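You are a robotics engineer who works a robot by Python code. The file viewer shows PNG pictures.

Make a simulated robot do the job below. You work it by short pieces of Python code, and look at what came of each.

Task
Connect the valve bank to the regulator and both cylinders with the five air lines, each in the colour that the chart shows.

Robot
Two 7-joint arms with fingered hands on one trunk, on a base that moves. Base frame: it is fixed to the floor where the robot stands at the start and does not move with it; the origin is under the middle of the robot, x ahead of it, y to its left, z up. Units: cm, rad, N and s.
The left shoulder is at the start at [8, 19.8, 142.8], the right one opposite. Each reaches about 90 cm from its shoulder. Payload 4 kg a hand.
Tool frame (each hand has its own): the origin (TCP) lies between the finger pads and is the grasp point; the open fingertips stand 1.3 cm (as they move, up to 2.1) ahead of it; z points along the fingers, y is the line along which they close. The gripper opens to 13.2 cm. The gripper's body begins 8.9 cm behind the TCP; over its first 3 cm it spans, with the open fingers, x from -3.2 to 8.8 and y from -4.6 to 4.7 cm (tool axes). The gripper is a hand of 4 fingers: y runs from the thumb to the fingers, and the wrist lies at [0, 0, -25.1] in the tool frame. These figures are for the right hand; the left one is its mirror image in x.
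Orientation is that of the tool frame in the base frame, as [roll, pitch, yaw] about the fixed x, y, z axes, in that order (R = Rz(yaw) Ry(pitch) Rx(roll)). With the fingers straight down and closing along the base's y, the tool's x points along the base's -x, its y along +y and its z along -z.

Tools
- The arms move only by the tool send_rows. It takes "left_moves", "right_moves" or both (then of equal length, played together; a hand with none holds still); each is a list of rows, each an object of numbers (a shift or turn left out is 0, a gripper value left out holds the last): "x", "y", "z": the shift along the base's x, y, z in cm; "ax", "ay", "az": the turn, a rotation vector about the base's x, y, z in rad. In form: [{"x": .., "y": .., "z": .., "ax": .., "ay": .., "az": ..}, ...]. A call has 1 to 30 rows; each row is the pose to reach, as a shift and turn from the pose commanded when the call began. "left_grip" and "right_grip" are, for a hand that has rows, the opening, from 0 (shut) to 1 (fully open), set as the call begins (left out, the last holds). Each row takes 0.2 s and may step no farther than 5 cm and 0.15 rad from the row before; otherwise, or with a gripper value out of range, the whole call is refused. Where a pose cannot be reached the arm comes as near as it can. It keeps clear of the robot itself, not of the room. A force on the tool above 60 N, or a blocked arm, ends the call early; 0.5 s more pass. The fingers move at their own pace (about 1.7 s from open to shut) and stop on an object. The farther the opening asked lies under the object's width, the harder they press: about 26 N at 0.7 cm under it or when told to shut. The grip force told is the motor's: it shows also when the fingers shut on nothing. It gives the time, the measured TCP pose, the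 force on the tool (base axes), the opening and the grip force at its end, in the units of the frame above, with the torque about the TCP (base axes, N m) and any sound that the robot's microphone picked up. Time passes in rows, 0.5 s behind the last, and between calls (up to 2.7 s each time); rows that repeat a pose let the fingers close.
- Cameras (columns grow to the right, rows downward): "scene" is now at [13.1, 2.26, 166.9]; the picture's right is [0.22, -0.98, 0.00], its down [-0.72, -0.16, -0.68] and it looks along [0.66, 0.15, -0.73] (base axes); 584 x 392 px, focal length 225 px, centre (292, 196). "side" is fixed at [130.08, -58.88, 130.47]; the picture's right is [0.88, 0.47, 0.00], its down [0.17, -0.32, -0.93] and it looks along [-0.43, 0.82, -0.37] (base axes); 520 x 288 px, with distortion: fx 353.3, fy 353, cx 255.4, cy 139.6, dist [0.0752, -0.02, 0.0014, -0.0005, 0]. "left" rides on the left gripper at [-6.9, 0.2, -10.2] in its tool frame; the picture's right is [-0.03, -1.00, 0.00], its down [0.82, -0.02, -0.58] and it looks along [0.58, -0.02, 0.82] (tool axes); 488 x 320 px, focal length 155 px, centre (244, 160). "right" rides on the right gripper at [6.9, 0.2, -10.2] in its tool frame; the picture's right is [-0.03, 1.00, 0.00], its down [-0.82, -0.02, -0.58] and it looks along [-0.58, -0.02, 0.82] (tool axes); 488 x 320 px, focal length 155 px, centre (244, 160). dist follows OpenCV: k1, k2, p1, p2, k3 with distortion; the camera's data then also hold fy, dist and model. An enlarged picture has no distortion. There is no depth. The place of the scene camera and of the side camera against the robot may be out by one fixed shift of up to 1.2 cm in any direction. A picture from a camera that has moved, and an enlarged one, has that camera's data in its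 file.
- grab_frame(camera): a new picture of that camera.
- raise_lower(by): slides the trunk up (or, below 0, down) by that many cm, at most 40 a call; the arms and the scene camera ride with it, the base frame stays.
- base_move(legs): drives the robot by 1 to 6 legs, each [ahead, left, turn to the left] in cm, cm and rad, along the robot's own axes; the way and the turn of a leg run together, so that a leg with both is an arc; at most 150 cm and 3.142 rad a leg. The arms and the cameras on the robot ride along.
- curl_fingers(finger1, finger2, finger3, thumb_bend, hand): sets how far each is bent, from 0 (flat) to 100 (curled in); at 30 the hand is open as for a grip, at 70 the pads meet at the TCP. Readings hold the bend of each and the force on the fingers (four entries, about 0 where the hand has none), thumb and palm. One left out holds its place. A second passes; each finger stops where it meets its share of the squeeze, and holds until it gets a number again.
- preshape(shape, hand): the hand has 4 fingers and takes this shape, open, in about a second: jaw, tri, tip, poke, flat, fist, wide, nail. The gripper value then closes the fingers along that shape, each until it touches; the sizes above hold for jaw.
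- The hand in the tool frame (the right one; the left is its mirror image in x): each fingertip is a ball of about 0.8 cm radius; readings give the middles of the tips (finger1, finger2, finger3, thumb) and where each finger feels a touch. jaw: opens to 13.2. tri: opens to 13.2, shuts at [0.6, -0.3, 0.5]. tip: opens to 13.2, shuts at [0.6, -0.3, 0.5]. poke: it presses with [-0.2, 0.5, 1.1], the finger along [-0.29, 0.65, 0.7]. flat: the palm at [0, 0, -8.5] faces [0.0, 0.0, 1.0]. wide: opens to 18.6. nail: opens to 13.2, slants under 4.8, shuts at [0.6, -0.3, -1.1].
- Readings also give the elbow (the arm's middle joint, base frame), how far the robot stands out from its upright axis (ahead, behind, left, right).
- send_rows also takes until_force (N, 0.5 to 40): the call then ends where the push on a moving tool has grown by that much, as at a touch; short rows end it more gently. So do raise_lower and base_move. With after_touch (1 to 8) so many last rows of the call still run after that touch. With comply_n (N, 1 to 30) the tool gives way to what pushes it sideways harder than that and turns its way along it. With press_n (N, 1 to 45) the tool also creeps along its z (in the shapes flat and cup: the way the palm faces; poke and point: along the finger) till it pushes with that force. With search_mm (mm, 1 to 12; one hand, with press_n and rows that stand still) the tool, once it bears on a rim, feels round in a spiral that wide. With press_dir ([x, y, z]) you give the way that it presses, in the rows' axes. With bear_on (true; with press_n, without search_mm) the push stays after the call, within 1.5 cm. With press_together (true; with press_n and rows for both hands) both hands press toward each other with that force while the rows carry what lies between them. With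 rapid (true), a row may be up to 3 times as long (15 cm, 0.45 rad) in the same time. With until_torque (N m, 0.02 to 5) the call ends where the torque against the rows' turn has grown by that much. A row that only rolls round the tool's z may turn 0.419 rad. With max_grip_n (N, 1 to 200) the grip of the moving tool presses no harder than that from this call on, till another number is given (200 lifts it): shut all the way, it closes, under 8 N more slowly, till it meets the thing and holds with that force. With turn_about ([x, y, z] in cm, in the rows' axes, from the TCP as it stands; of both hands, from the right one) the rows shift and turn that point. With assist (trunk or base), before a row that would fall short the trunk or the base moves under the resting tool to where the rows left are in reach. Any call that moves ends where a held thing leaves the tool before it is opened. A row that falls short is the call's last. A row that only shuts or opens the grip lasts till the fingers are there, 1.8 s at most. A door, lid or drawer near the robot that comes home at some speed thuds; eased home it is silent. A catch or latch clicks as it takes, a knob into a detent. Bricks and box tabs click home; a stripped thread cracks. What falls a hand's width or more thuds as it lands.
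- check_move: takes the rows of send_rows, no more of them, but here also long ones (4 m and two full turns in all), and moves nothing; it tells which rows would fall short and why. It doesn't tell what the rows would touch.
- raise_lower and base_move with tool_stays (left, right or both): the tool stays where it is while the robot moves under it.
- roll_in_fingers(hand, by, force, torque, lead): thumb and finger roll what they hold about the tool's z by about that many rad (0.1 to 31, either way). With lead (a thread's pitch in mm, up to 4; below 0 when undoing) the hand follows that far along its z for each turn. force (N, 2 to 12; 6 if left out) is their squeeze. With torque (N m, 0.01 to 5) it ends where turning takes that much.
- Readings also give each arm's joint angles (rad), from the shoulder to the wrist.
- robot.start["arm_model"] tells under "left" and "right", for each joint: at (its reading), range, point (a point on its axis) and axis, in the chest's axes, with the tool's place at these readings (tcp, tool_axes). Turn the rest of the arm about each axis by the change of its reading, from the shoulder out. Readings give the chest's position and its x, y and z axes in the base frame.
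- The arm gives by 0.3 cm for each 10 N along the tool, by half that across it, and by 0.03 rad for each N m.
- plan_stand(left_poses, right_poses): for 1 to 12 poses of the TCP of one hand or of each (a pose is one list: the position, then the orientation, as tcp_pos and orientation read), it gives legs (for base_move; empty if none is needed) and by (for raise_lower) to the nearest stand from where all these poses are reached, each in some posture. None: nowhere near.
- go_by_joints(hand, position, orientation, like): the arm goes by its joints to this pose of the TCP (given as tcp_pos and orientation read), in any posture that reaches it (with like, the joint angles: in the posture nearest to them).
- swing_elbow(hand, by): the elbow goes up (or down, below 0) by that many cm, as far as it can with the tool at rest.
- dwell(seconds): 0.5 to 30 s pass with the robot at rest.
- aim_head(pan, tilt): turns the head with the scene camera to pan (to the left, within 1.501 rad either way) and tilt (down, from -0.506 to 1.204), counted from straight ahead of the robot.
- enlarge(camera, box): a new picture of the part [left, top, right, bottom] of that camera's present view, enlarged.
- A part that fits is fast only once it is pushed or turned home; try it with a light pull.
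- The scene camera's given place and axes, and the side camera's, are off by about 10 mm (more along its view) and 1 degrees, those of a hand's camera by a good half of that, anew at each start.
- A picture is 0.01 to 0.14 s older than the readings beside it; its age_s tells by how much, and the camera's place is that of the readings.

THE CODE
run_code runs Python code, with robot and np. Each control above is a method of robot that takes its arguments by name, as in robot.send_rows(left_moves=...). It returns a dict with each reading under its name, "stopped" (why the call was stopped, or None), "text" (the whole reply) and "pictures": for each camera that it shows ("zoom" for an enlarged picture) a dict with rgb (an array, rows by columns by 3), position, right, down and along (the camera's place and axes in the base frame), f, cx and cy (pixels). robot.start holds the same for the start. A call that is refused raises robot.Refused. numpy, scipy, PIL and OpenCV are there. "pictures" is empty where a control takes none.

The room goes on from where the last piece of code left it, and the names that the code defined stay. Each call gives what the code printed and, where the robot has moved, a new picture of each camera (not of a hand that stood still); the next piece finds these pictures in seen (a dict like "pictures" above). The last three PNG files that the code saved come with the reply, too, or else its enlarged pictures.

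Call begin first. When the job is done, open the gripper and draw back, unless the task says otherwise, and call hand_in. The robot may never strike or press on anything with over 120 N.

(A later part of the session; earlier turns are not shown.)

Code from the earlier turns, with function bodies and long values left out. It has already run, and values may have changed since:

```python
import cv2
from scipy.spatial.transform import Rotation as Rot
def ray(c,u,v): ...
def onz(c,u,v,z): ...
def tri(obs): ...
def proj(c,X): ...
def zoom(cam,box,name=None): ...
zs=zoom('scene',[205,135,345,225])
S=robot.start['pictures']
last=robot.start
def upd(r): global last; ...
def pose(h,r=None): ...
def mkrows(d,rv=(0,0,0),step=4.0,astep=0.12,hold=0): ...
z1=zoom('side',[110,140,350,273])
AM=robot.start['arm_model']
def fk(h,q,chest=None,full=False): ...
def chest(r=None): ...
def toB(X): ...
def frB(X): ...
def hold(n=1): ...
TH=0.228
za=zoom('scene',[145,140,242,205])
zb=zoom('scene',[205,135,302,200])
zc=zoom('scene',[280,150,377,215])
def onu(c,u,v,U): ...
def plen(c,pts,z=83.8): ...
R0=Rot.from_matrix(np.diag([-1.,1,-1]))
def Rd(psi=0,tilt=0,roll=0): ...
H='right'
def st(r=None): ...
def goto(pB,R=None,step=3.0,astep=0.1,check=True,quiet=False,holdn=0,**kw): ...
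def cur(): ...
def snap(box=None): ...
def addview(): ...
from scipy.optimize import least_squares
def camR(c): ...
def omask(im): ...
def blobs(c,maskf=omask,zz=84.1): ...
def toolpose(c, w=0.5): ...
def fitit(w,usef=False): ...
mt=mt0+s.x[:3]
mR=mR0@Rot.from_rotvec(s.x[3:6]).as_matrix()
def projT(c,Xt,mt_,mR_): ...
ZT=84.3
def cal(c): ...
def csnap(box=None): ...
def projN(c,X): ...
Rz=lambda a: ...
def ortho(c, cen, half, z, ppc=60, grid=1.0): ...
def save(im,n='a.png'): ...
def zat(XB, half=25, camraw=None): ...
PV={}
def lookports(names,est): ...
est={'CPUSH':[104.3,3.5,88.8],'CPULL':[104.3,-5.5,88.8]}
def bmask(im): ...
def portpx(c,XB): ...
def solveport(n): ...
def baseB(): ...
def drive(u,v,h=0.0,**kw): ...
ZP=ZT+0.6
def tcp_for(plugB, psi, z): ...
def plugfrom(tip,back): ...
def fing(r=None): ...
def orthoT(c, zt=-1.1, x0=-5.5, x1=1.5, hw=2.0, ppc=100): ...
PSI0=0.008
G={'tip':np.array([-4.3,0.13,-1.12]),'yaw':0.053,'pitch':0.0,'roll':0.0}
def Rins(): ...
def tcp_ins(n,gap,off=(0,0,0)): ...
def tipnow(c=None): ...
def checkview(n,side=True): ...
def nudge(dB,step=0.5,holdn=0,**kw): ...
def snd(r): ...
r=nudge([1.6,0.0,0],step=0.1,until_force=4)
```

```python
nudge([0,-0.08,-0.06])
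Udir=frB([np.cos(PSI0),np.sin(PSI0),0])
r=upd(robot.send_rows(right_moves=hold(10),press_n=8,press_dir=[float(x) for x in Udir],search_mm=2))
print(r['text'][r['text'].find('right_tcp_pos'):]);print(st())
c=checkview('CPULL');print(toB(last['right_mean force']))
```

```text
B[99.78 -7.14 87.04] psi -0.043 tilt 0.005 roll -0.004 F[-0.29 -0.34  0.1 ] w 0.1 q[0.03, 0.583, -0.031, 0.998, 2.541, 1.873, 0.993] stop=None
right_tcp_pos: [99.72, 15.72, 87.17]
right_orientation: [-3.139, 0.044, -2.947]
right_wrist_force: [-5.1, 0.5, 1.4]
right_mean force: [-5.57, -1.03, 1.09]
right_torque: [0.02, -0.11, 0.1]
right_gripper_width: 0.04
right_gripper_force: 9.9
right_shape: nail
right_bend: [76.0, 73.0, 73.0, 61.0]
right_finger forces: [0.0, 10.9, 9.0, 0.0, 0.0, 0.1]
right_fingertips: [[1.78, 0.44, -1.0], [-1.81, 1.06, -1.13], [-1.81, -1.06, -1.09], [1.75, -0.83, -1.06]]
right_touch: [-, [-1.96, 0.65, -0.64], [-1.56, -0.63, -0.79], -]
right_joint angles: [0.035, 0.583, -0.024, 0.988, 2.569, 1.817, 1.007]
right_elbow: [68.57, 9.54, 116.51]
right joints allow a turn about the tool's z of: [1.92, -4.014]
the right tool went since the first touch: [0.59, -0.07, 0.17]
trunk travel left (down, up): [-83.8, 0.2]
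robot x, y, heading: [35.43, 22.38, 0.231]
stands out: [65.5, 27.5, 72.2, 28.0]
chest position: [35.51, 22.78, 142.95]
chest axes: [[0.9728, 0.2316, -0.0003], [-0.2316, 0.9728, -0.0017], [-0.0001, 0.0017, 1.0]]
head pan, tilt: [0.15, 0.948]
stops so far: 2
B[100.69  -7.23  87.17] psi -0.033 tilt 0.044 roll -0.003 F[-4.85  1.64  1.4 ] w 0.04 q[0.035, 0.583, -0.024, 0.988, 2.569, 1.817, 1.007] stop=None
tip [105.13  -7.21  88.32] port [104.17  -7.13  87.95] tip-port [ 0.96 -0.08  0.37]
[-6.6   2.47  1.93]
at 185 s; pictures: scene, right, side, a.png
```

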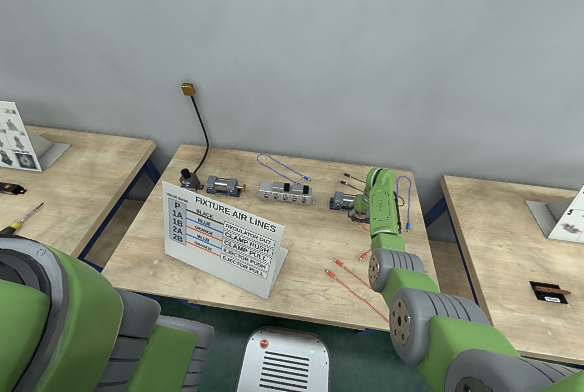

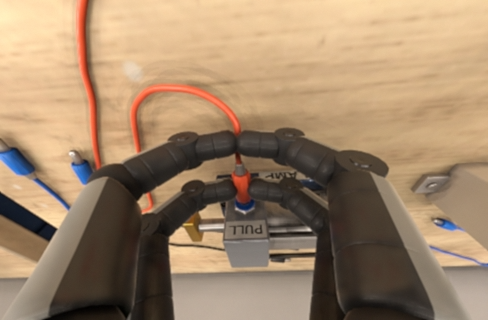

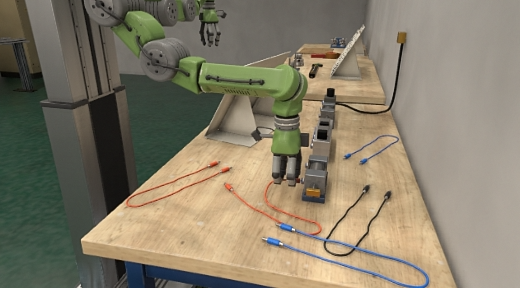

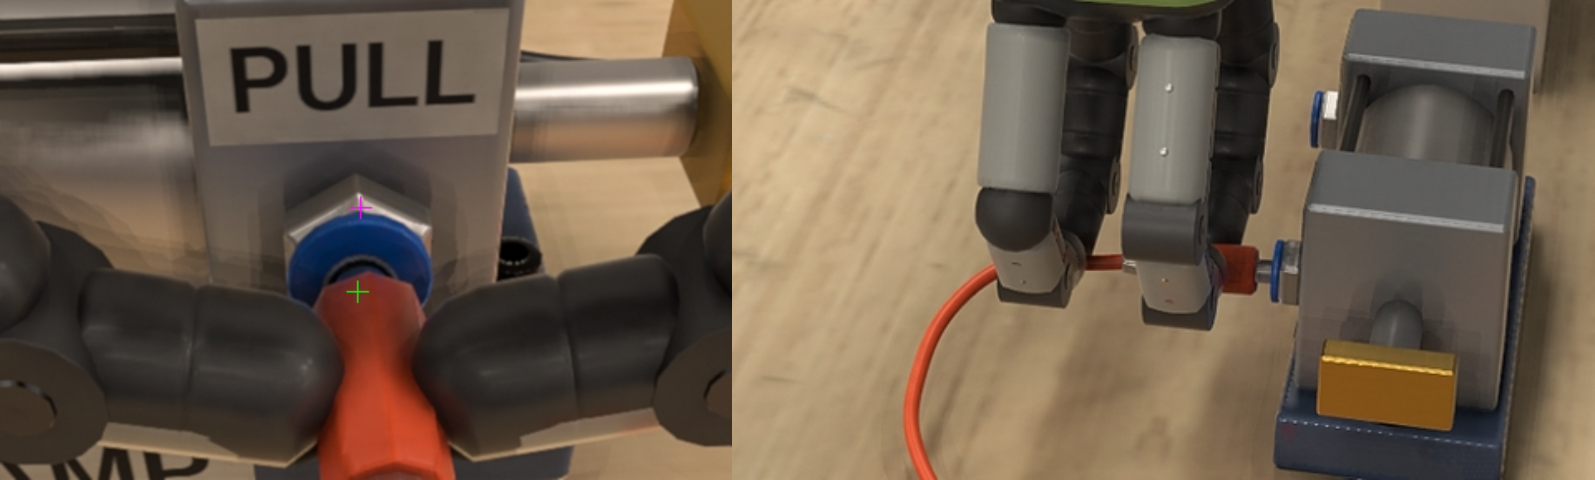

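```python
def tail(r): 
    t=r['text'];return t[t.find('right_tcp_pos'):t.find('trunk travel')]+t[t.find('head pan'):]
r=upd(robot.send_rows(right_moves=mkrows(frB([0,0.08,0.03]),hold=3),right_grip=0.0,max_grip_n=16));print(st(),fing())
r=upd(robot.send_rows(right_moves=hold(10),press_n=12,press_dir=[float(x) for x in Udir]))
print(tail(r));print(st())
c=checkview('CPULL');print(toB(last['right_mean force']))
```

```text
B[100.7   -7.24  87.16] psi -0.033 tilt 0.044 roll -0.003 F[-6.    2.01  1.2 ] w 0.01 q[0.035, 0.583, -0.024, 0.988, 2.569, 1.817, 1.007] stop=None tips[[1.78, 0.44, -1.0], [-1.81, 1.06, -1.13], [-1.81, -1.06, -1.09], [1.87, -0.78, -0.95]] ff[0.0, 15.6, 13.5, 0.0, 0.1, 0.0] gf 15.8 w 0.01
right_tcp_pos: [99.75, 15.77, 87.14]
right_orientation: [-3.137, 0.041, -2.95]
right_wrist_force: [-12.1, -1.3, 1.8]
right_mean force: [-11.25, -0.69, 1.64]
right_torque: [0.01, -0.14, 0.09]
right_gripper_width: 0.01
right_gripper_force: 16.3
right_shape: nail
right_bend: [76.0, 73.0, 73.0, 61.0]
right_finger forces: [0.0, 15.4, 14.2, 0.0, 0.1, 0.1]
right_fingertips: [[1.78, 0.44, -1.0], [-1.81, 1.06, -1.13], [-1.81, -1.06, -1.09], [1.87, -0.78, -0.95]]
right_touch: [-, [-2.13, 0.59, -0.69], [-1.59, -0.57, -0.71], -]
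right_joint angles: [0.033, 0.593, -0.028, 0.974, 2.573, 1.81, 1.012]
right_elbow: [69.24, 9.48, 116.71]
right joints allow a turn about the tool's z of: [1.92, -4.014]
head pan, tilt: [0.15, 0.948]
stops so far: 2
B[100.73  -7.18  87.14] psi -0.036 tilt 0.041 roll -0.005 F[-12.08   1.47   1.8 ] w 0.01 q[0.033, 0.593, -0.028, 0.974, 2.573, 1.81, 1.012] stop=None
tip [105.18  -7.22  88.32] port [104.17  -7.13  87.95] tip-port [ 1.01 -0.09  0.38]
[-12.16   1.56   1.99]
at 188 s; pictures: scene, side, a.png
```

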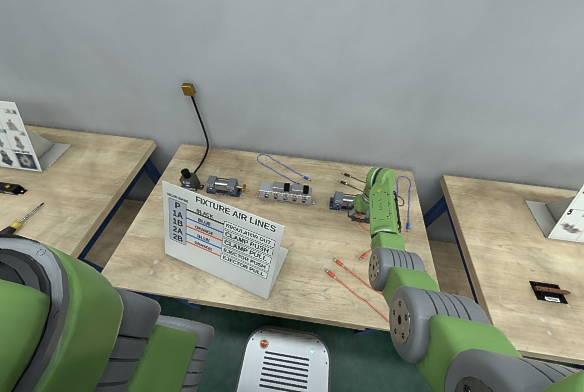

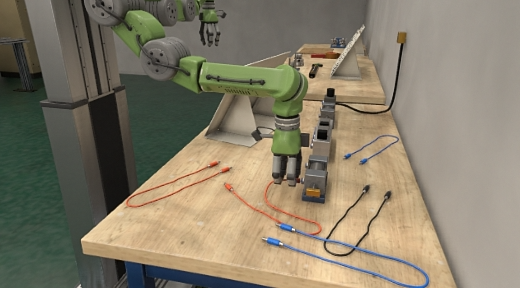

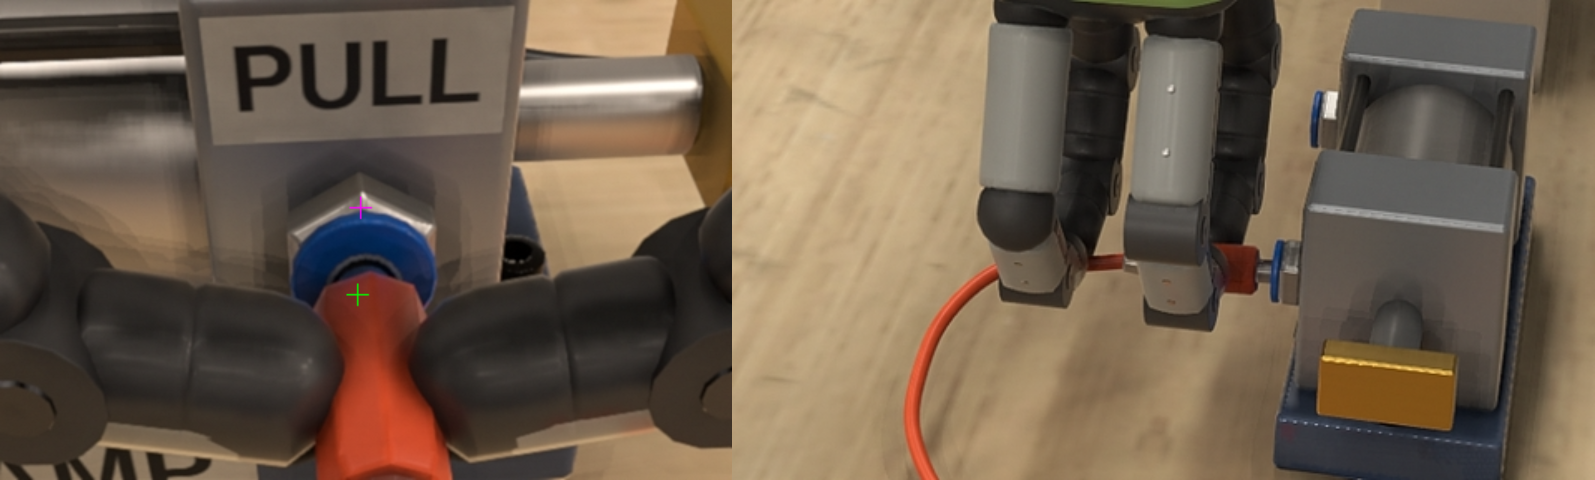

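```python
def force(t=1.0):
    r=upd(robot.dwell(seconds=t));return toB(r[H+'_mean force'])
nudge([-0.15,0.05,0.05]);print(force(),toB(last['right_torque']))
nudge([-0.1,0.05,0.05]);print(force(),toB(last['right_torque']))
c=csnap([204,150,284,240])
sd=robot.start['pictures']['side'];u,v=projN(sd,frB(est['CPULL']));zz=zoom('side',[u-30,v-15,u+20,v+13])['rgb']
save(orthoT(c,-1.0));save(cv2.resize(zz,None,fx=1.6,fy=1.6),'b.png')
```

```text
B[100.72  -7.18  87.14] psi -0.036 tilt 0.042 roll -0.004 F[-10.07   1.72   1.8 ] w 0.01 q[0.033, 0.592, -0.028, 0.976, 2.573, 1.81, 1.012] stop=None
[-10.41   1.62   1.75] [-0.06 -0.08  0.07]
B[100.69  -7.26  87.  ] psi -0.036 tilt 0.042 roll -0.004 F[-8.87 -0.2   2.2 ] w 0.01 q[0.031, 0.586, -0.026, 0.981, 2.569, 1.813, 1.012] stop=None
[-8.22 -0.23  1.32] [-0.01 -0.08  0.  ]
at 191 s; pictures: scene, side, a.png, b.png
```

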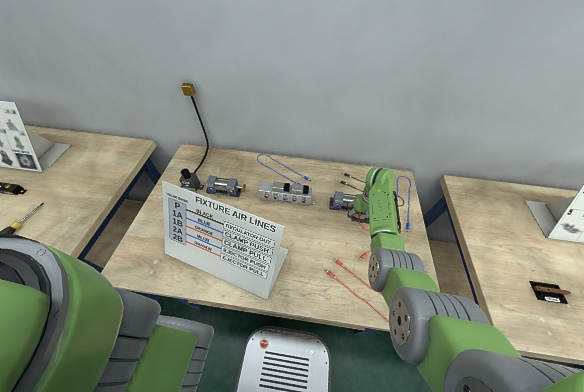

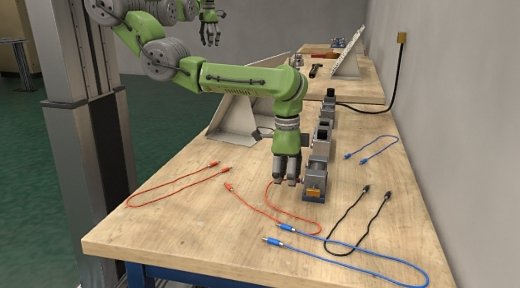

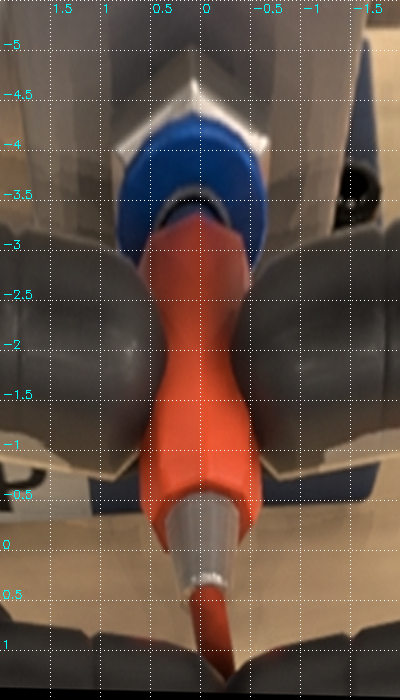

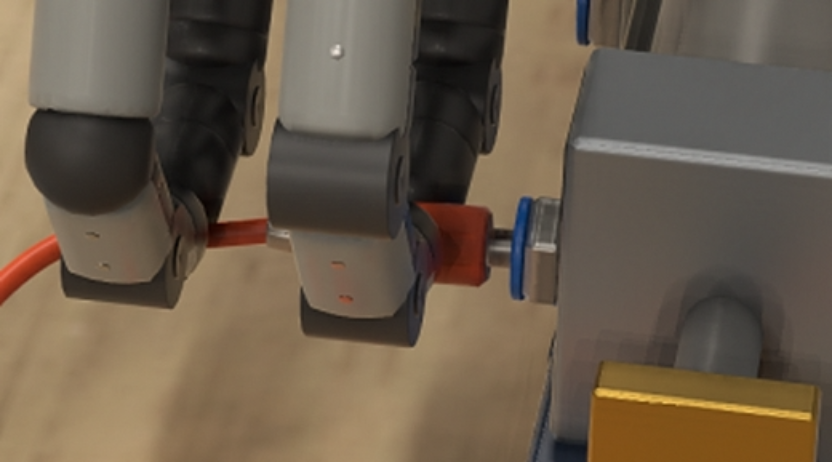

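```python
r=upd(robot.send_rows(right_moves=hold(3),right_grip=0.0,max_grip_n=24));print(st(),fing())
r=upd(robot.send_rows(right_moves=hold(10),press_n=18,press_dir=[float(x) for x in Udir]))
print(tail(r));print(st())
c=csnap([204,150,284,240])
zz=zoom('side',[u-30,v-15,u+20,v+13])['rgb']
save(orthoT(c,-1.0));save(cv2.resize(zz,None,fx=1.6,fy=1.6),'b.png')
```

```text
B[100.69  -7.23  87.  ] psi -0.036 tilt 0.042 roll -0.004 F[-6.38  1.27  1.  ] w 0.01 q[0.031, 0.586, -0.026, 0.983, 2.569, 1.813, 1.012] stop=None tips[[1.73, 0.27, -1.13], [-1.81, 1.06, -1.13], [-1.81, -1.06, -1.09], [1.87, -0.78, -0.95]] ff[0.0, 22.1, 20.9, 0.0, 0.1, 0.0] gf 23.5 w 0.01
right_tcp_pos: [100.11, 15.93, 87.07]
right_orientation: [-3.14, 0.042, -2.95]
right_wrist_force: [-16.3, -2.4, 2.7]
right_mean force: [-14.52, -2.32, 2.84]
right_torque: [0.04, -0.17, 0.04]
right_gripper_width: 0.01
right_gripper_force: 24.3
right_shape: nail
right_bend: [76.0, 74.0, 74.0, 61.0]
right_finger forces: [0.1, 23.6, 22.7, 0.1, 0.2, 0.1]
right_fingertips: [[1.81, 0.38, -0.98], [-1.72, 1.08, -1.19], [-1.81, -1.06, -1.09], [1.87, -0.78, -0.95]]
right_touch: [-, [-1.96, 0.56, -0.68], [-1.71, -0.58, -0.74], -]
right_joint angles: [0.031, 0.625, -0.042, 0.934, 2.587, 1.782, 1.028]
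right_elbow: [69.63, 9.53, 117.45]
right joints allow a turn about the tool's z of: [1.92, -4.014]
head pan, tilt: [0.15, 0.948]
heard: snap
stops so far: 2
B[101.12  -7.11  87.07] psi -0.036 tilt 0.042 roll -0.002 F[-16.42   1.35   2.7 ] w 0.01 q[0.031, 0.625, -0.042, 0.934, 2.587, 1.782, 1.028] stop=None
at 195 s; pictures: scene, right, side, a.png, b.png
```

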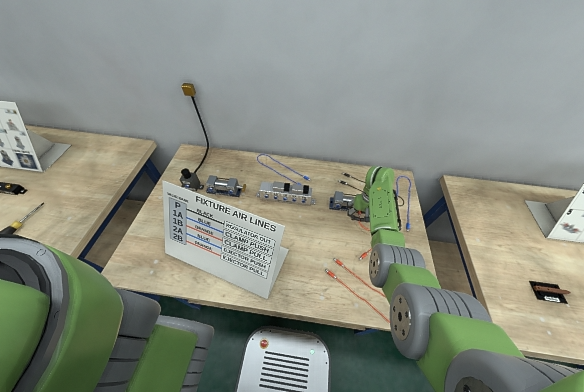

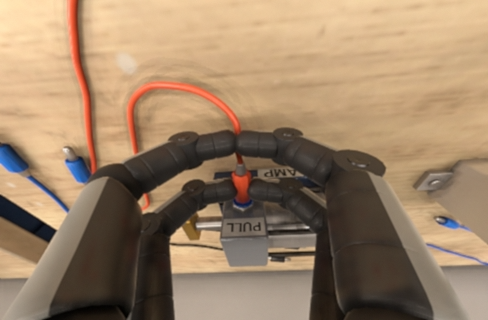

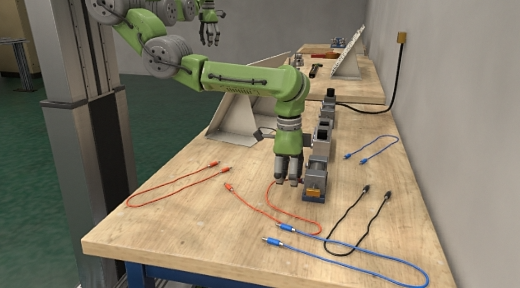

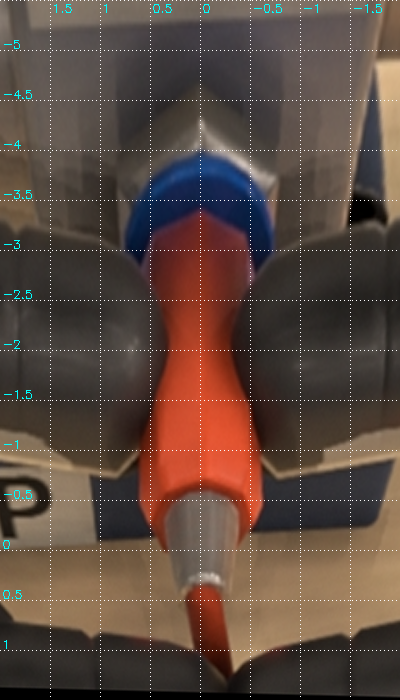

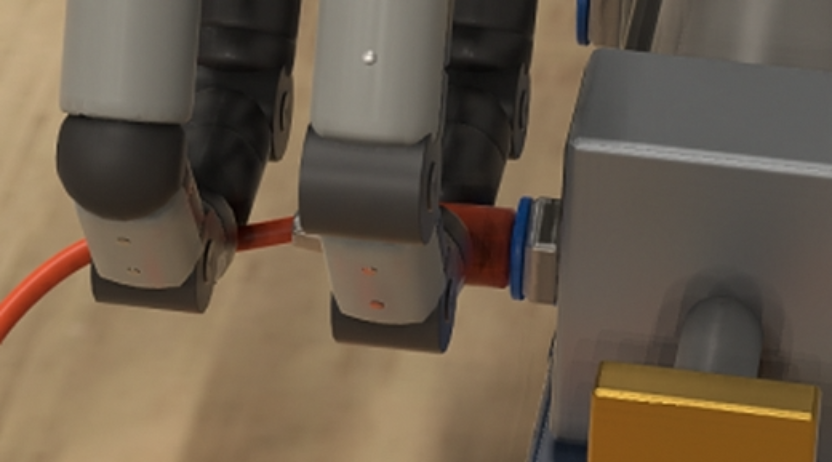

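```python
def pulltest(target=3.5,maxn=14):
    u0=cur()[0];f=force(0.5);log=[]
    for i in range(maxn):
        d=0.25 if f[0]<-6 else 0.12
        upd(robot.send_rows(**{H+'_moves':mkrows(frB([-d,0,0]),hold=2)}))
        f=toB(last[H+'_mean force']) if H+'_mean force' in last else toB(last[H+'_wrist_force'])
        log.append((round(cur()[0]-u0,2),round(f[0],1)))
        if f[0]>target or u0-cur()[0]>0.5: break
    print('pull',[(float(a),float(b)) for a,b in log],f);return f[0]>target
ok=pulltest()
zz=zoom('side',[u-30,v-15,u+20,v+13])['rgb']
if ok:
    nudge([0.15,0,0]);print(force(0.5))
    upd(robot.send_rows(right_moves=hold(5),right_grip=0.17));print(st(),fing())
    nudge([-0.3,0,5],step=1)
z2=zoom('side',[u-30,v-15,u+20,v+13])['rgb']
save(np.hstack([zz,z2]))
```

```text
pull [(-0.0, -11.7), (0.05, -6.6), (0.05, -2.5), (0.05, 1.0), (0.02, 5.1)] [5.13 1.97 0.23]
B[101.13  -7.23  87.14] psi -0.034 tilt 0.042 roll -0.007 F[ 2.4   2.83 -0.4 ] w 0.01 q[0.031, 0.593, -0.024, 0.974, 2.571, 1.81, 1.011] stop=None
[2.31 2.43 0.54]
B[101.    -7.18  87.1 ] psi -0.037 tilt 0.042 roll -0.004 F[-0.21  0.87  0.5 ] w 2.35 q[0.033, 0.597, -0.026, 0.97, 2.573, 1.806, 1.016] stop=None tips[[1.86, 1.9, -1.08], [-1.8, 1.93, -1.09], [-1.81, -2.03, -1.08], [1.88, -1.96, -1.12]] ff[0.1, 0.0, 0.1, 0.0, 0.0, 0.0] gf 0.0 w 2.35
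B[100.68  -7.28  92.24] psi -0.037 tilt 0.045 roll -0.003 F[ 0.19  0.37 -0.4 ] w 2.35 q[0.033, 0.518, 0.086, 1.112, 2.445, 2.058, 0.888] stop=None
at 204 s; pictures: scene, right, side, a.png
```

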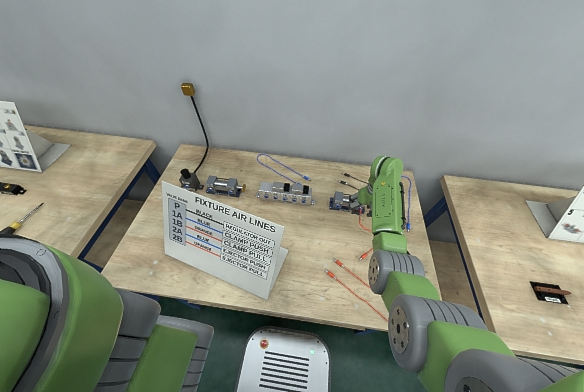

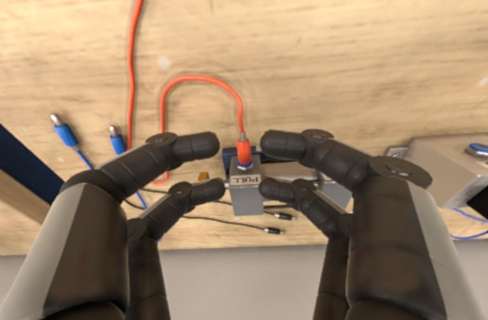

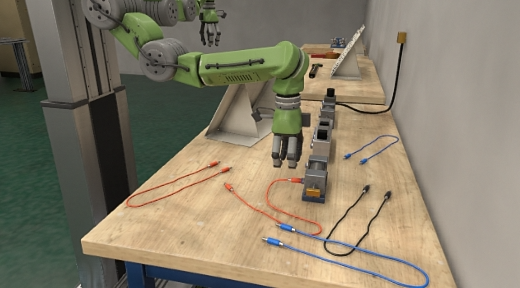

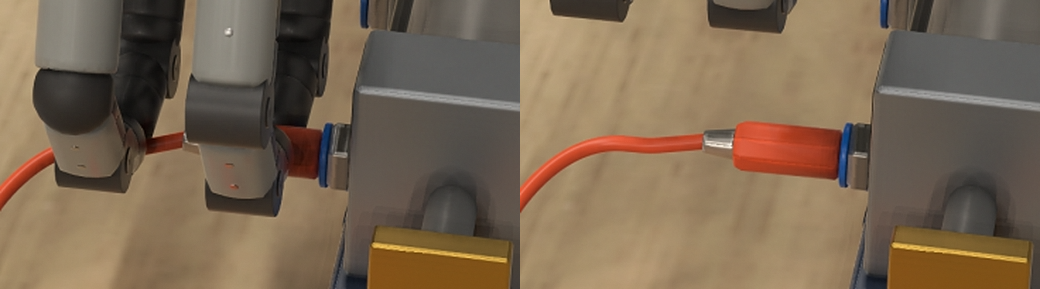

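```python
def rayT(u,v,f=154.7,cx=244,cy=160):
    d=mR@np.array([(u-cx)/f,(v-cy)/f,1]);return d
def onxT(u,v,x): d=rayT(u,v);return mt+d*(x-mt[0])/d[0]
for n,uv in [('distal joint L',(183,136)),('distal joint R',(289,132)),('mid joint R',(360,157))]:
    print(n,onxT(*uv,2.7))
print('front distal',onxT(194,186,-0.9),onxT(290,185,-0.9))
goto([92,-8,93],Rd(0.8))
goto([88,-10.5,92],Rd(2.0))
goto([88,-10.5,89],Rd(2.75))
upd(robot.dwell(seconds=0.5))
c=zat([86.4,-9.7,ZP],60)
save(ortho(c,[86.4,-9.7],4.5,ZP,70))
```

```text
distal joint L [ 2.7  -2.89 -1.6 ]
distal joint R [ 2.7   2.56 -1.4 ]
mid joint R [ 2.7   4.76 -3.79]
front distal [-0.9  -3.1  -1.55] [-0.9   3.1  -1.62]
B[91.97 -7.82 92.86] psi 0.804 tilt 0.006 roll -0.002 F[0.53 0.08 0.6 ] w 2.35 q[0.056, 0.162, 0.319, 1.37, 2.274, 2.344, -0.154] stop=None
B[ 88.07 -10.6   92.13] psi 2.001 tilt -0.002 roll 0.004 F[ 0.4 -0.5  0.6] w 2.35 q[0.124, -0.045, 0.504, 1.377, 2.279, 2.325, -1.405] stop=None
B[ 88.   -10.61  88.91] psi 2.753 tilt -0.000 roll 0.005 F[ 0.61 -0.04  0.5 ] w 2.35 q[0.124, -0.056, 0.504, 1.29, 2.388, 2.159, -2.051] stop=None
at 211 s; pictures: scene, right, side, a.png
```

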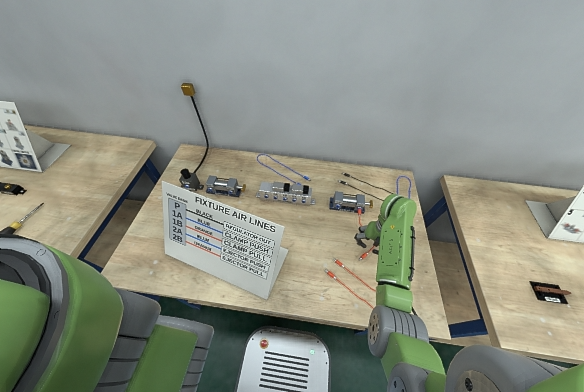

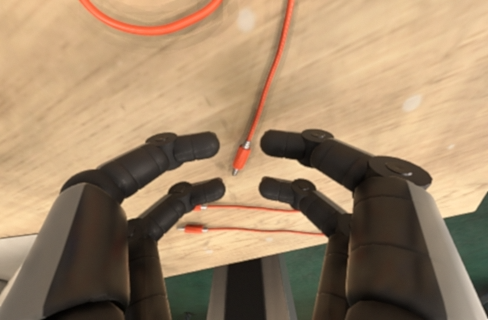

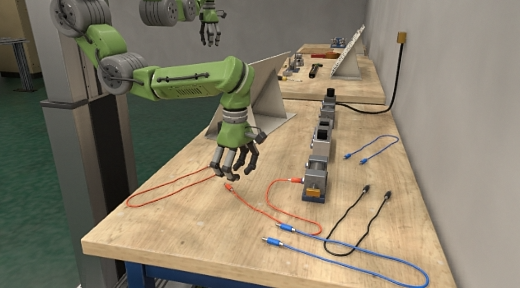

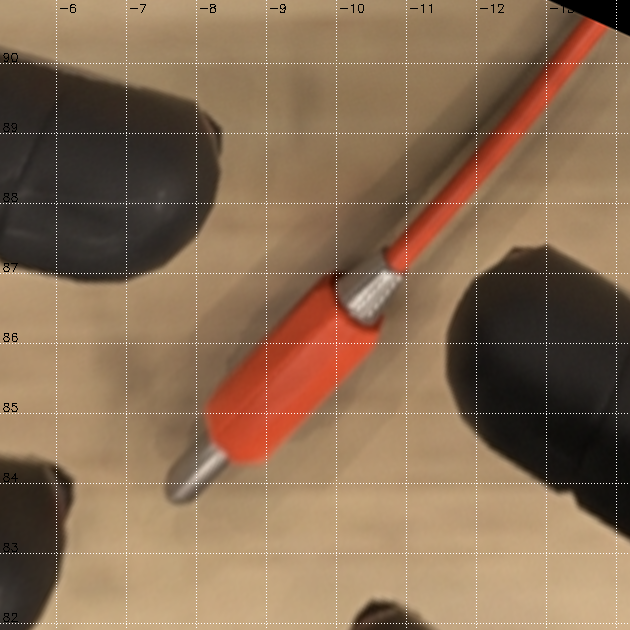

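```python
goto([90,-14,96],Rd(1.6))
goto([92,-22,98],Rd(0.3))
upd(robot.aim_head(pan=0.25,tilt=0.95))
sA=robot.grab_frame(camera='scene')['pictures']['scene']
def szat(XB,half=33,cam='scene'):
    c=robot.grab_frame(camera=cam)['pictures'][cam];u,v=projN(c,frB(XB));h,w=c['rgb'].shape[:2];hw=half*w/h
    u=np.clip(u,hw,w-hw);v=np.clip(v,half,h-half)
    return zoom(cam,[u-hw,v-half,u+hw,v+half])
sB=szat([104,14,88],40);sC=szat([104,58,88],33);sD=szat([78,42,100],75)
```

```text
B[ 89.91 -13.92  96.08] psi 1.598 tilt -0.001 roll -0.004 F[ 0.13 -0.34 -0.8 ] w 2.35 q[0.199, 0.026, 0.557, 1.339, 2.178, 2.475, -1.187] stop=None
B[ 91.96 -22.1   97.82] psi 0.303 tilt -0.001 roll -0.003 F[-0.29  0.07 -0.3 ] w 2.35 q[0.361, 0.26, 0.37, 1.314, 2.131, 2.534, -0.098] stop=None
at 219 s; pictures: scene, right, side, 317_zoom.png, 319_zoom.png, 321_zoom.png
```

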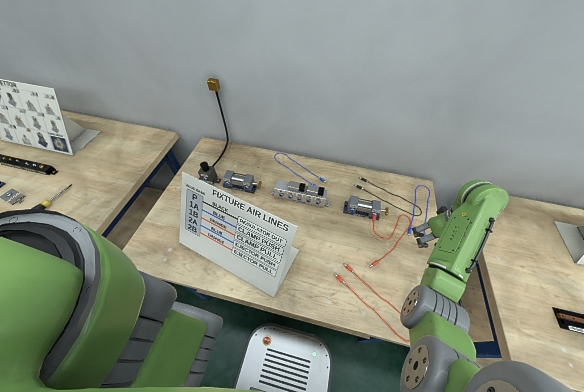

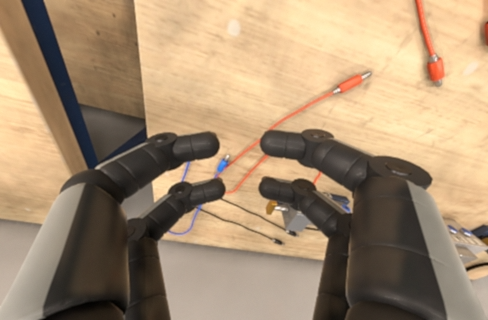

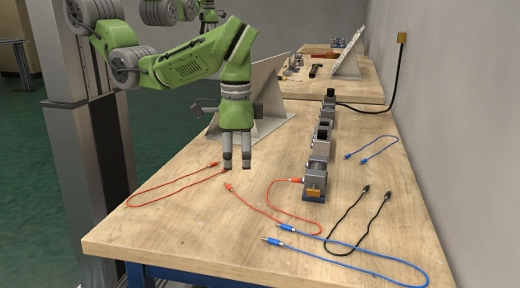

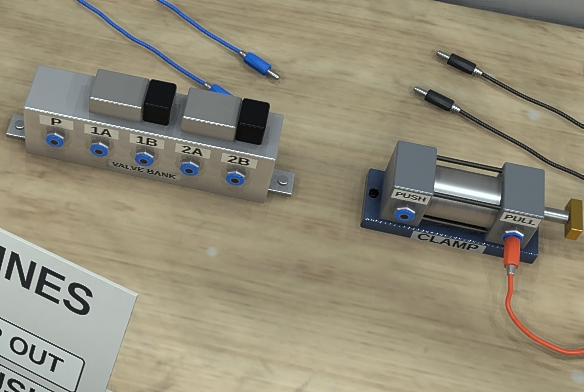

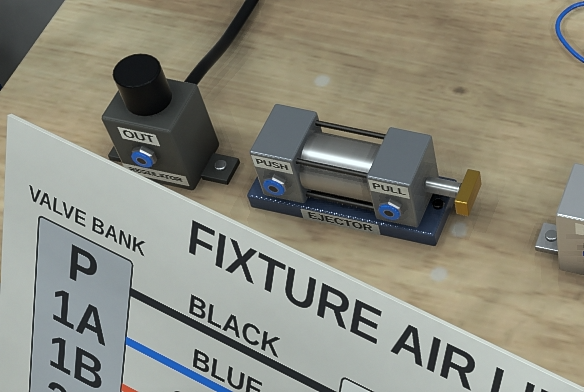

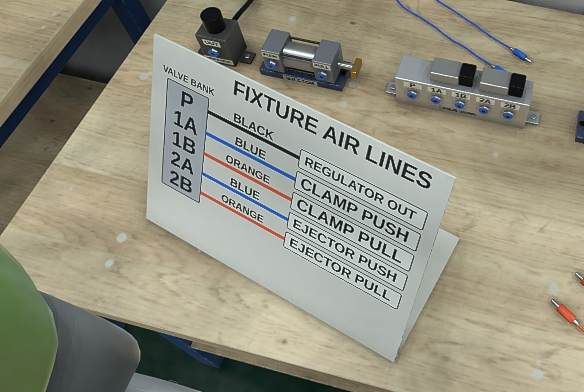

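```python
known={'CPUSH':est['CPUSH'],'CPULL':est['CPULL'],'o1':[88.69,-4.88,84.9],'o2':[86.4,-9.65,84.9],'o3':[81.32,-0.15,84.9],'o4':[76.75,2.54,84.9]}
f0=lambda u,v:(130+u*120/584,140+v*90/392)
S0=S['scene'];SD=S['side']
zq=dict(zs);  # start zoom
# the start zoom [130,140,250,230] has the same scale in both axes
k=392/90
print(zs['f'],zs['cx'],zs['cy'],zs['rgb'].shape)
def startzoom(box):
    l,t,r_,b=box;k=min(584/(r_-l),392/(b-t));cu,cv=(l+r_)/2,(t+b)/2
    d=dict(S0);d.update(f=S0['f']*k,cx=292+(292-cu)*k,cy=196+(196-cv)*k);return d
t_=startzoom([205,135,345,225]);print(t_['f'],t_['cx'],t_['cy'])
z0=startzoom([130,140,250,230])
O=[('s',zs,n,*p) for n,p in {'1B':(136,152),'2A':(167,152),'2B':(200,152),'CPUSH':(312,152),'CPULL':(382,152),'o1':(367,260),'o2':(408,274),'o3':(323,305),'o4':(299,339)}.items()]
O+=[('s',z0,n,*p) for n,p in {'TL':(46,46),'TR':(467,116),'BL':(71,339),'baseR':(523,274)}.items()]
O+=[('s',c_,n,u_,v_) for n,c_,u_,v_ in [('REG',za,116,190),('EPUSH',za,250,209),('EPULL',za,366,224),('P',zb,205,278),('1A',zb,258,285),('1B',zb,311,291),('2A',zb,364,298),('2B',zb,417,305),('CPUSH',zc,162,240),('CPULL',zc,284,257),
 ('P',sB,55,141),('1A',sB,99,150),('1B',sB,144,159),('2A',sB,189,169),('2B',sB,235,178),('CPUSH',sB,404,215),('TR',sB,138,295),('REG',sC,142,160),('EPUSH',sC,274,188),('EPULL',sC,389,213),('TL',sC,9,115),
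 ('TL',sD,155,34),('TR',sD,455,177),('BL',sD,146,218),('BR',sD,396,362),('baseR',sD,459,238)]]
O+=[('d',z1,n,*p) for n,p in {'o4':(222,53),'o3':(247,66),'o1':(292,90),'o2':(260,106),'CPULL':(415,91),'CPUSH':(424,56)}.items()]
O+=[('d',SD,n,*p) for n,p in {'TL':(291,52),'TR':(238,67),'BR':(206,137),'baseR':(250,147)}.items()]
un=sorted({o[2] for o in O}-set(known))
init={n:tri([(o[1],o[3],o[4]) for o in O if o[2]==n])[0] for n in un}
def adj(c,x):
    R=camR(c);d=dict(c);R2=R@Rot.from_rotvec(x[3:6]).as_matrix()
    d.update(position=c['position']+R@x[:3],right=R2[:,0],down=R2[:,1],along=R2[:,2]);return d
def res(x):
    P={n:frB(known[n]) for n in known};P.update({n:x[12+3*i:15+3*i] for i,n in enumerate(un)});out=[]
    for t,c,n,u,v in O:
        p,d=ray(adj(c,x[:6] if t=='s' else x[6:12]),u,v);e=(P[n]-p);out+=list((e-d*(e@d))/0.12)
    for n in ['BL','BR','baseR']: out.append((P[n][2]-ZT-0.1)/0.15)
    out+=list(x[0:3]/1.5)+list(x[3:6]/0.02)+list(x[6:9]/1.5)+list(x[9:12]/0.02)
    return np.array(out)
so=least_squares(res,np.r_[np.zeros(12),np.concatenate([init[n] for n in un])],loss='soft_l1')
XS,XD=so.x[:6],so.x[6:12];print(np.round(XS,3).tolist(),np.round(XD,3).tolist(),np.sqrt(np.mean(so.fun**2)))
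PT={n:toB(so.x[12+3*i:15+3*i]) for i,n in enumerate(un)}
for n in un: print(n,PT[n])
print('baseL',toB(onz(adj(SD,XD),297,113,ZT)))
```

```text
937.5 362.9 262.7 (392, 584, 3)
937.32 362.9142857142857 262.74285714285713
[0.18, 0.765, -0.102, -0.001, 0.025, -0.007] [-0.215, -0.268, 0.812, -0.003, 0.001, 0.003] 0.694080260266338
1A [104.63  28.25  87.22]
1B [104.4   24.16  87.68]
2A [104.35  20.21  87.74]
2B [104.55  16.19  87.57]
BL [75.22 64.3  84.34]
BR [65.72 23.54 84.47]
EPULL [104.65  47.9   86.81]
EPUSH [104.42  56.81  87.09]
P [104.21  32.09  87.75]
REG [103.89  66.88  87.84]
TL [ 89.6   60.54 110.2 ]
TR [ 79.56  20.03 110.61]
baseR [83.7  19.18 84.42]
baseL [93.09 61.   84.3 ]
at 219 s; pictures: none, as the robot has not moved
```

```python
for n in ['P','1A','1B','2A','2B','EPULL','EPUSH','REG']: est[n]=np.array([104.2,PT[n][1],87.85])
upd(robot.aim_head(pan=1.5,tilt=0.35));a=robot.grab_frame(camera='scene')['pictures']['scene']['rgb']
upd(robot.aim_head(pan=-1.5,tilt=0.35));b=robot.grab_frame(camera='scene')['pictures']['scene']['rgb']
upd(robot.aim_head(pan=0.0,tilt=0.95))
l=robot.grab_frame(camera='left')['pictures']['left']['rgb']
save(np.hstack([a,b]));save(l,'b.png')
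```

```text
at 226 s; pictures: scene, side, a.png, b.png
```

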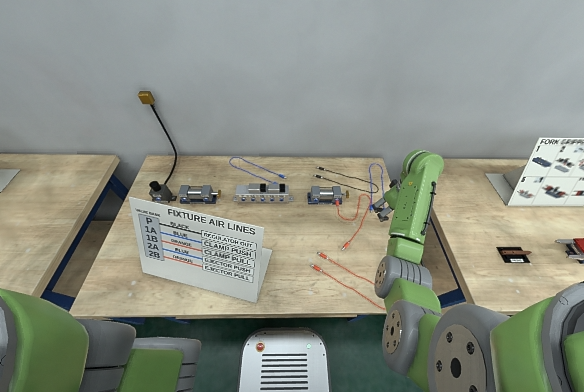

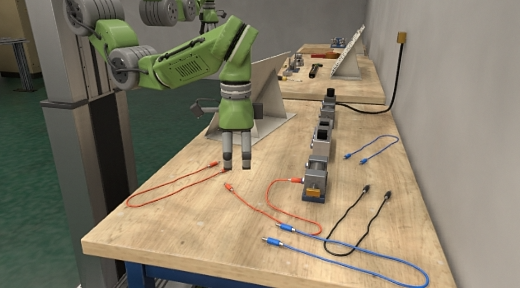

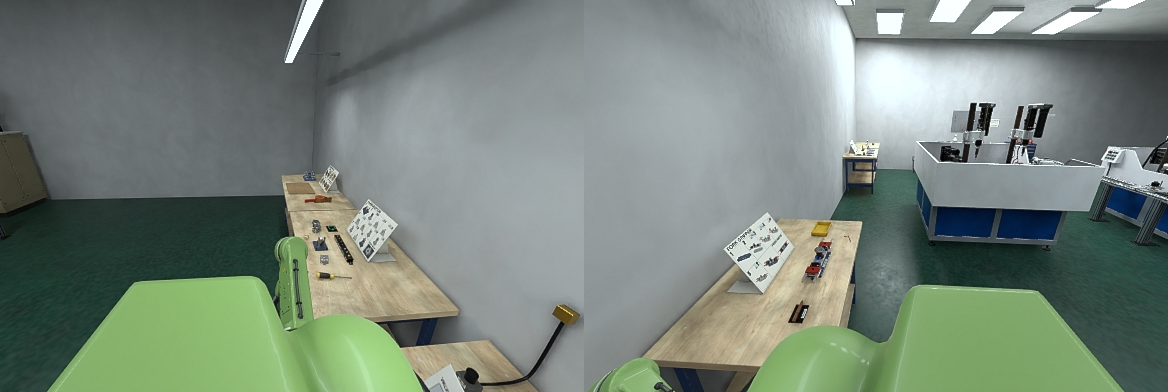

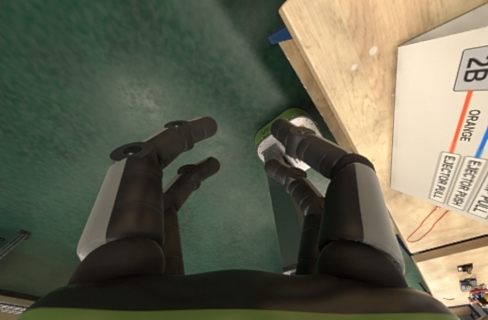

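```python
from scipy.spatial import ConvexHull
SG=np.array([[89.6,60.6,111],[79.6,20,111],[75.2,64.4,84.3],[65.7,23.5,84.3],[83.7,19.2,84.3],[93.1,61,84.3]])
_h=ConvexHull(SG);_S=[]
for tri_ in _h.simplices:
    a,b,c_=SG[tri_]
    for i in range(41):
        for j in range(41-i): _S.append(a+(b-a)*i/40+(c_-a)*j/40)
from scipy.spatial import cKDTree
SGT=cKDTree(np.array(_S))
def body(q,ch):
    P,Rt,pts,axs=fk(H,q,ch,True);out=[]
    for nm,a,b,r_ in [('upper',pts[1],pts[2],7.5),('mid',pts[2],pts[3],7),('elbow',pts[3],pts[4],6),('fore',pts[4],pts[5],5.2),('wrist',pts[5],P+Rt@[0,0,-14],4.5),
        ('palm',P+Rt@[0,0,-14],P+Rt@[0,0,-9],5.5),('cam',P+Rt@[7,0,-10],P+Rt@[7,0,-15],2.2),('f1',P+Rt@[1.8,-5.5,-4],P+Rt@[1.8,5.5,-4],1.6),('f2',P+Rt@[1.8,-3,-1],P+Rt@[1.8,3,-1],1.3)]:
        for t in np.linspace(0,1,8): out.append((nm,toB(a+(b-a)*t),r_))
    return out
def clear(q=None,ch=None):
    q=last[H+'_joint angles'] if q is None else q;ch=ch or chest()
    B=body(q,ch);d=SGT.query(np.array([b[1] for b in B]))[0]-np.array([b[2] for b in B]);i=d.argmin()
    return round(float(d[i]),1),B[i][0]
RNG=np.array(AM[H]['range'])
def chestat(u,v,h,z=142.9): return frB([u,v,z]),Rz(TH+h)
def ik(pB,R,ch,q0,w=0.02):
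    p=frB(pB);Rm=R.as_matrix();q0=np.clip(np.array(q0,float),RNG[:,0]+0.021,RNG[:,1]-0.021)
    def f(q):
        P,Rt=fk(H,q,ch);return np.r_[P-p,20*Rot.from_matrix(Rt@Rm.T).as_rotvec(),w*(q-q0)*np.array([1,10,10,10,1,1,1])]
    s=least_squares(f,q0,bounds=(RNG[:,0]+0.02,RNG[:,1]-0.02));return s.x,float(np.linalg.norm(s.fun[:6]))
print(clear())
goto([96,-12,98],Rd(0.6))
for u_,v_,h_ in [(33,-8,0),(33,-8,0.785),(33,-35,0.785),(33,-35,np.pi/2)]:
    r=drive(u_,v_,h_,tool_stays='right');print(clear())
    if r['stopped']: break
```

```text
(28.7, 'mid')
B[ 95.9  -11.73  97.99] psi 0.593 tilt -0.000 roll 0.005 F[-0.52  1.76 -0.2 ] w 2.35 q[0.136, 0.318, 0.349, 1.257, 2.168, 2.492, -0.131] stop=None
base [33.34 -7.45 -0.  ] None B[ 96.22 -11.71  97.91] psi 0.589 tilt 0.003 roll 0.004 F[-0.28  0.58  1.3 ] w 2.35 q[-0.274, 0.737, 0.08, 0.922, 2.396, 2.159, 0.506] stop=None
(28.0, 'f1')
base [33.14 -8.07  0.81] None B[ 96.06 -10.25  97.93] psi 0.612 tilt 0.004 roll 0.005 F[ 0.68 -0.16  0.5 ] w 2.35 q[0.684, 0.096, 0.487, 1.401, 2.072, 2.618, 0.009] stop=None
(27.0, 'f1')
base [ 32.45 -34.54   0.78] None B[95.85 -9.52 97.9 ] psi 0.616 tilt 0.005 roll 0.005 F[ 0.76 -0.28  0.4 ] w 2.35 q[0.14, 0.634, 0.126, 1.042, 2.34, 2.251, 0.794] stop=None
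(26.5, 'f1')
base [ 33.15 -34.92   1.59] None B[95.27 -8.53 97.88] psi 0.634 tilt 0.004 roll 0.009 F[ 0.1  -0.43  0.4 ] w 2.35 q[1.197, 0.225, 0.4, 1.328, 2.129, 2.55, 0.311] stop=None
(25.2, 'f1')
at 252 s; pictures: scene, right, left, side
```

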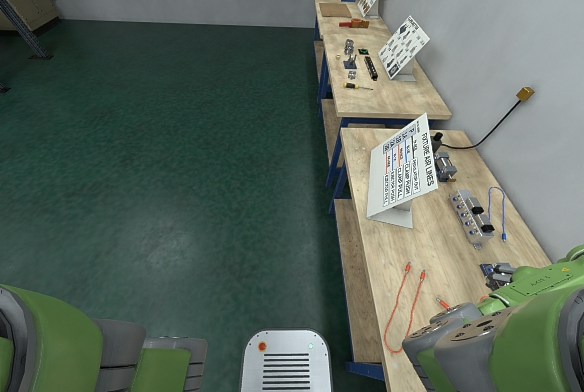

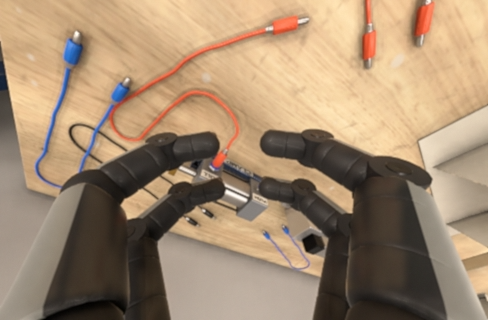

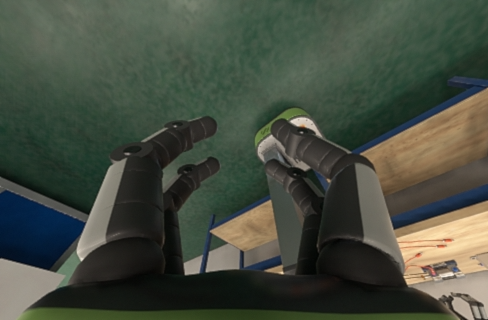

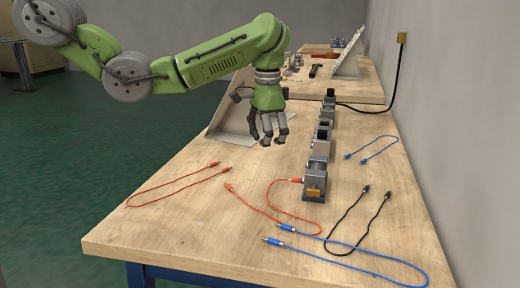

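```python
zg=adj(zoom('scene',[230,290,400,392]),XS)
sc=adj(seen['scene'],XS)
print('base side',toB(onz(sc,331,365,26)),toB(onz(sc,242,370,26)),'shelf',toB(onz(sc,351,355,22)),toB(onz(sc,334,200,22)),'foot',toB(onz(sc,346,366,0)))
print(baseB())
```

```text
base side [ 55.98 -27.02  26.  ] [ 12.12 -29.54  26.  ] shelf [ 67.52 -22.79  22.  ] [67.98 75.69 22.  ] foot [ 69.09 -28.01   0.  ]
[ 33.15 -34.92   1.59]
at 252 s; pictures: 337_zoom.png
```

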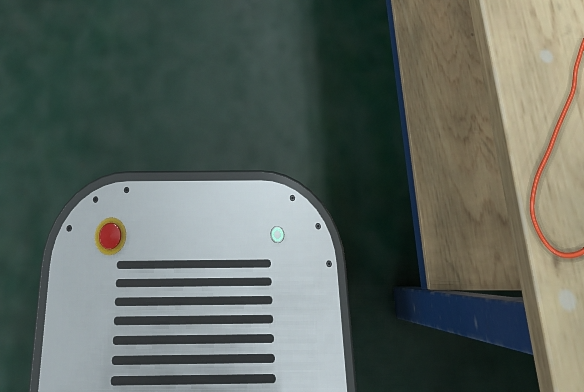

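```python
HS=np.pi/2
drive(40.5,-35,HS,tool_stays='right')
goto([97,2,97],Rd(0.2))
drive(40.5,-17,HS);print(clear())
goto([97,20,95],Rd(0),right_grip=0.45);print(clear())
bank=['P','1A','1B','2A','2B']
def lookports(names,half=27):
    upd(robot.dwell(seconds=0.5))
    for n in names: PV.setdefault(n,[]).append(zat(est[n],half))
lookports(['1A','1B','2A','2B'])
goto([96,20,88],Rd(0));print(clear())
lookports(['1A','1B','2A','2B'])
```

```text
base [ 40.92 -35.15   1.58] None B[95.52 -8.22 97.78] psi 0.635 tilt 0.002 roll 0.008 F[ 0.09  0.39 -0.2 ] w 2.35 q[1.096, -0.045, 0.545, 1.517, 1.998, 2.705, 0.265] stop=None
B[96.99  1.99 97.07] psi 0.205 tilt -0.003 roll 0.003 F[-0.25  0.26  0.3 ] w 2.35 q[0.909, 0.305, 0.239, 1.398, 2.14, 2.531, 1.028] stop=None
base [ 40.57 -18.57   1.57] stopped in leg 1: the robot was blocked (base on something outside, right, 0.23 m up); the commanded pose is now the measured one B[97.15 18.15 97.02] psi 0.193 tilt -0.002 roll -0.002 F[ 0.7   0.35 -0.6 ] w 2.34 q[0.908, 0.305, 0.241, 1.398, 2.135, 2.532, 1.026] stop=stopped in leg 1: the robot was blocked (base on something outside, right, 0.23 m up); the commanded pose is now the measured one
(8.6, 'cam')
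B[97.07 19.75 95.12] psi -0.000 tilt -0.002 roll -0.002 F[-0.16  0.65 -0.4 ] w 5.87 q[0.874, 0.372, 0.145, 1.363, 2.225, 2.409, 1.346] stop=None
(7.2, 'cam')
B[96.09 19.92 87.88] psi 0.001 tilt 0.005 roll 0.004 F[-0.2   0.46  0.4 ] w 5.92 q[0.859, 0.384, 0.012, 1.283, 2.445, 2.063, 1.58] stop=None
(5.0, 'cam')
at 265 s; pictures: scene, right, left, side, 359_zoom.png, 361_zoom.png, 363_zoom.png
```

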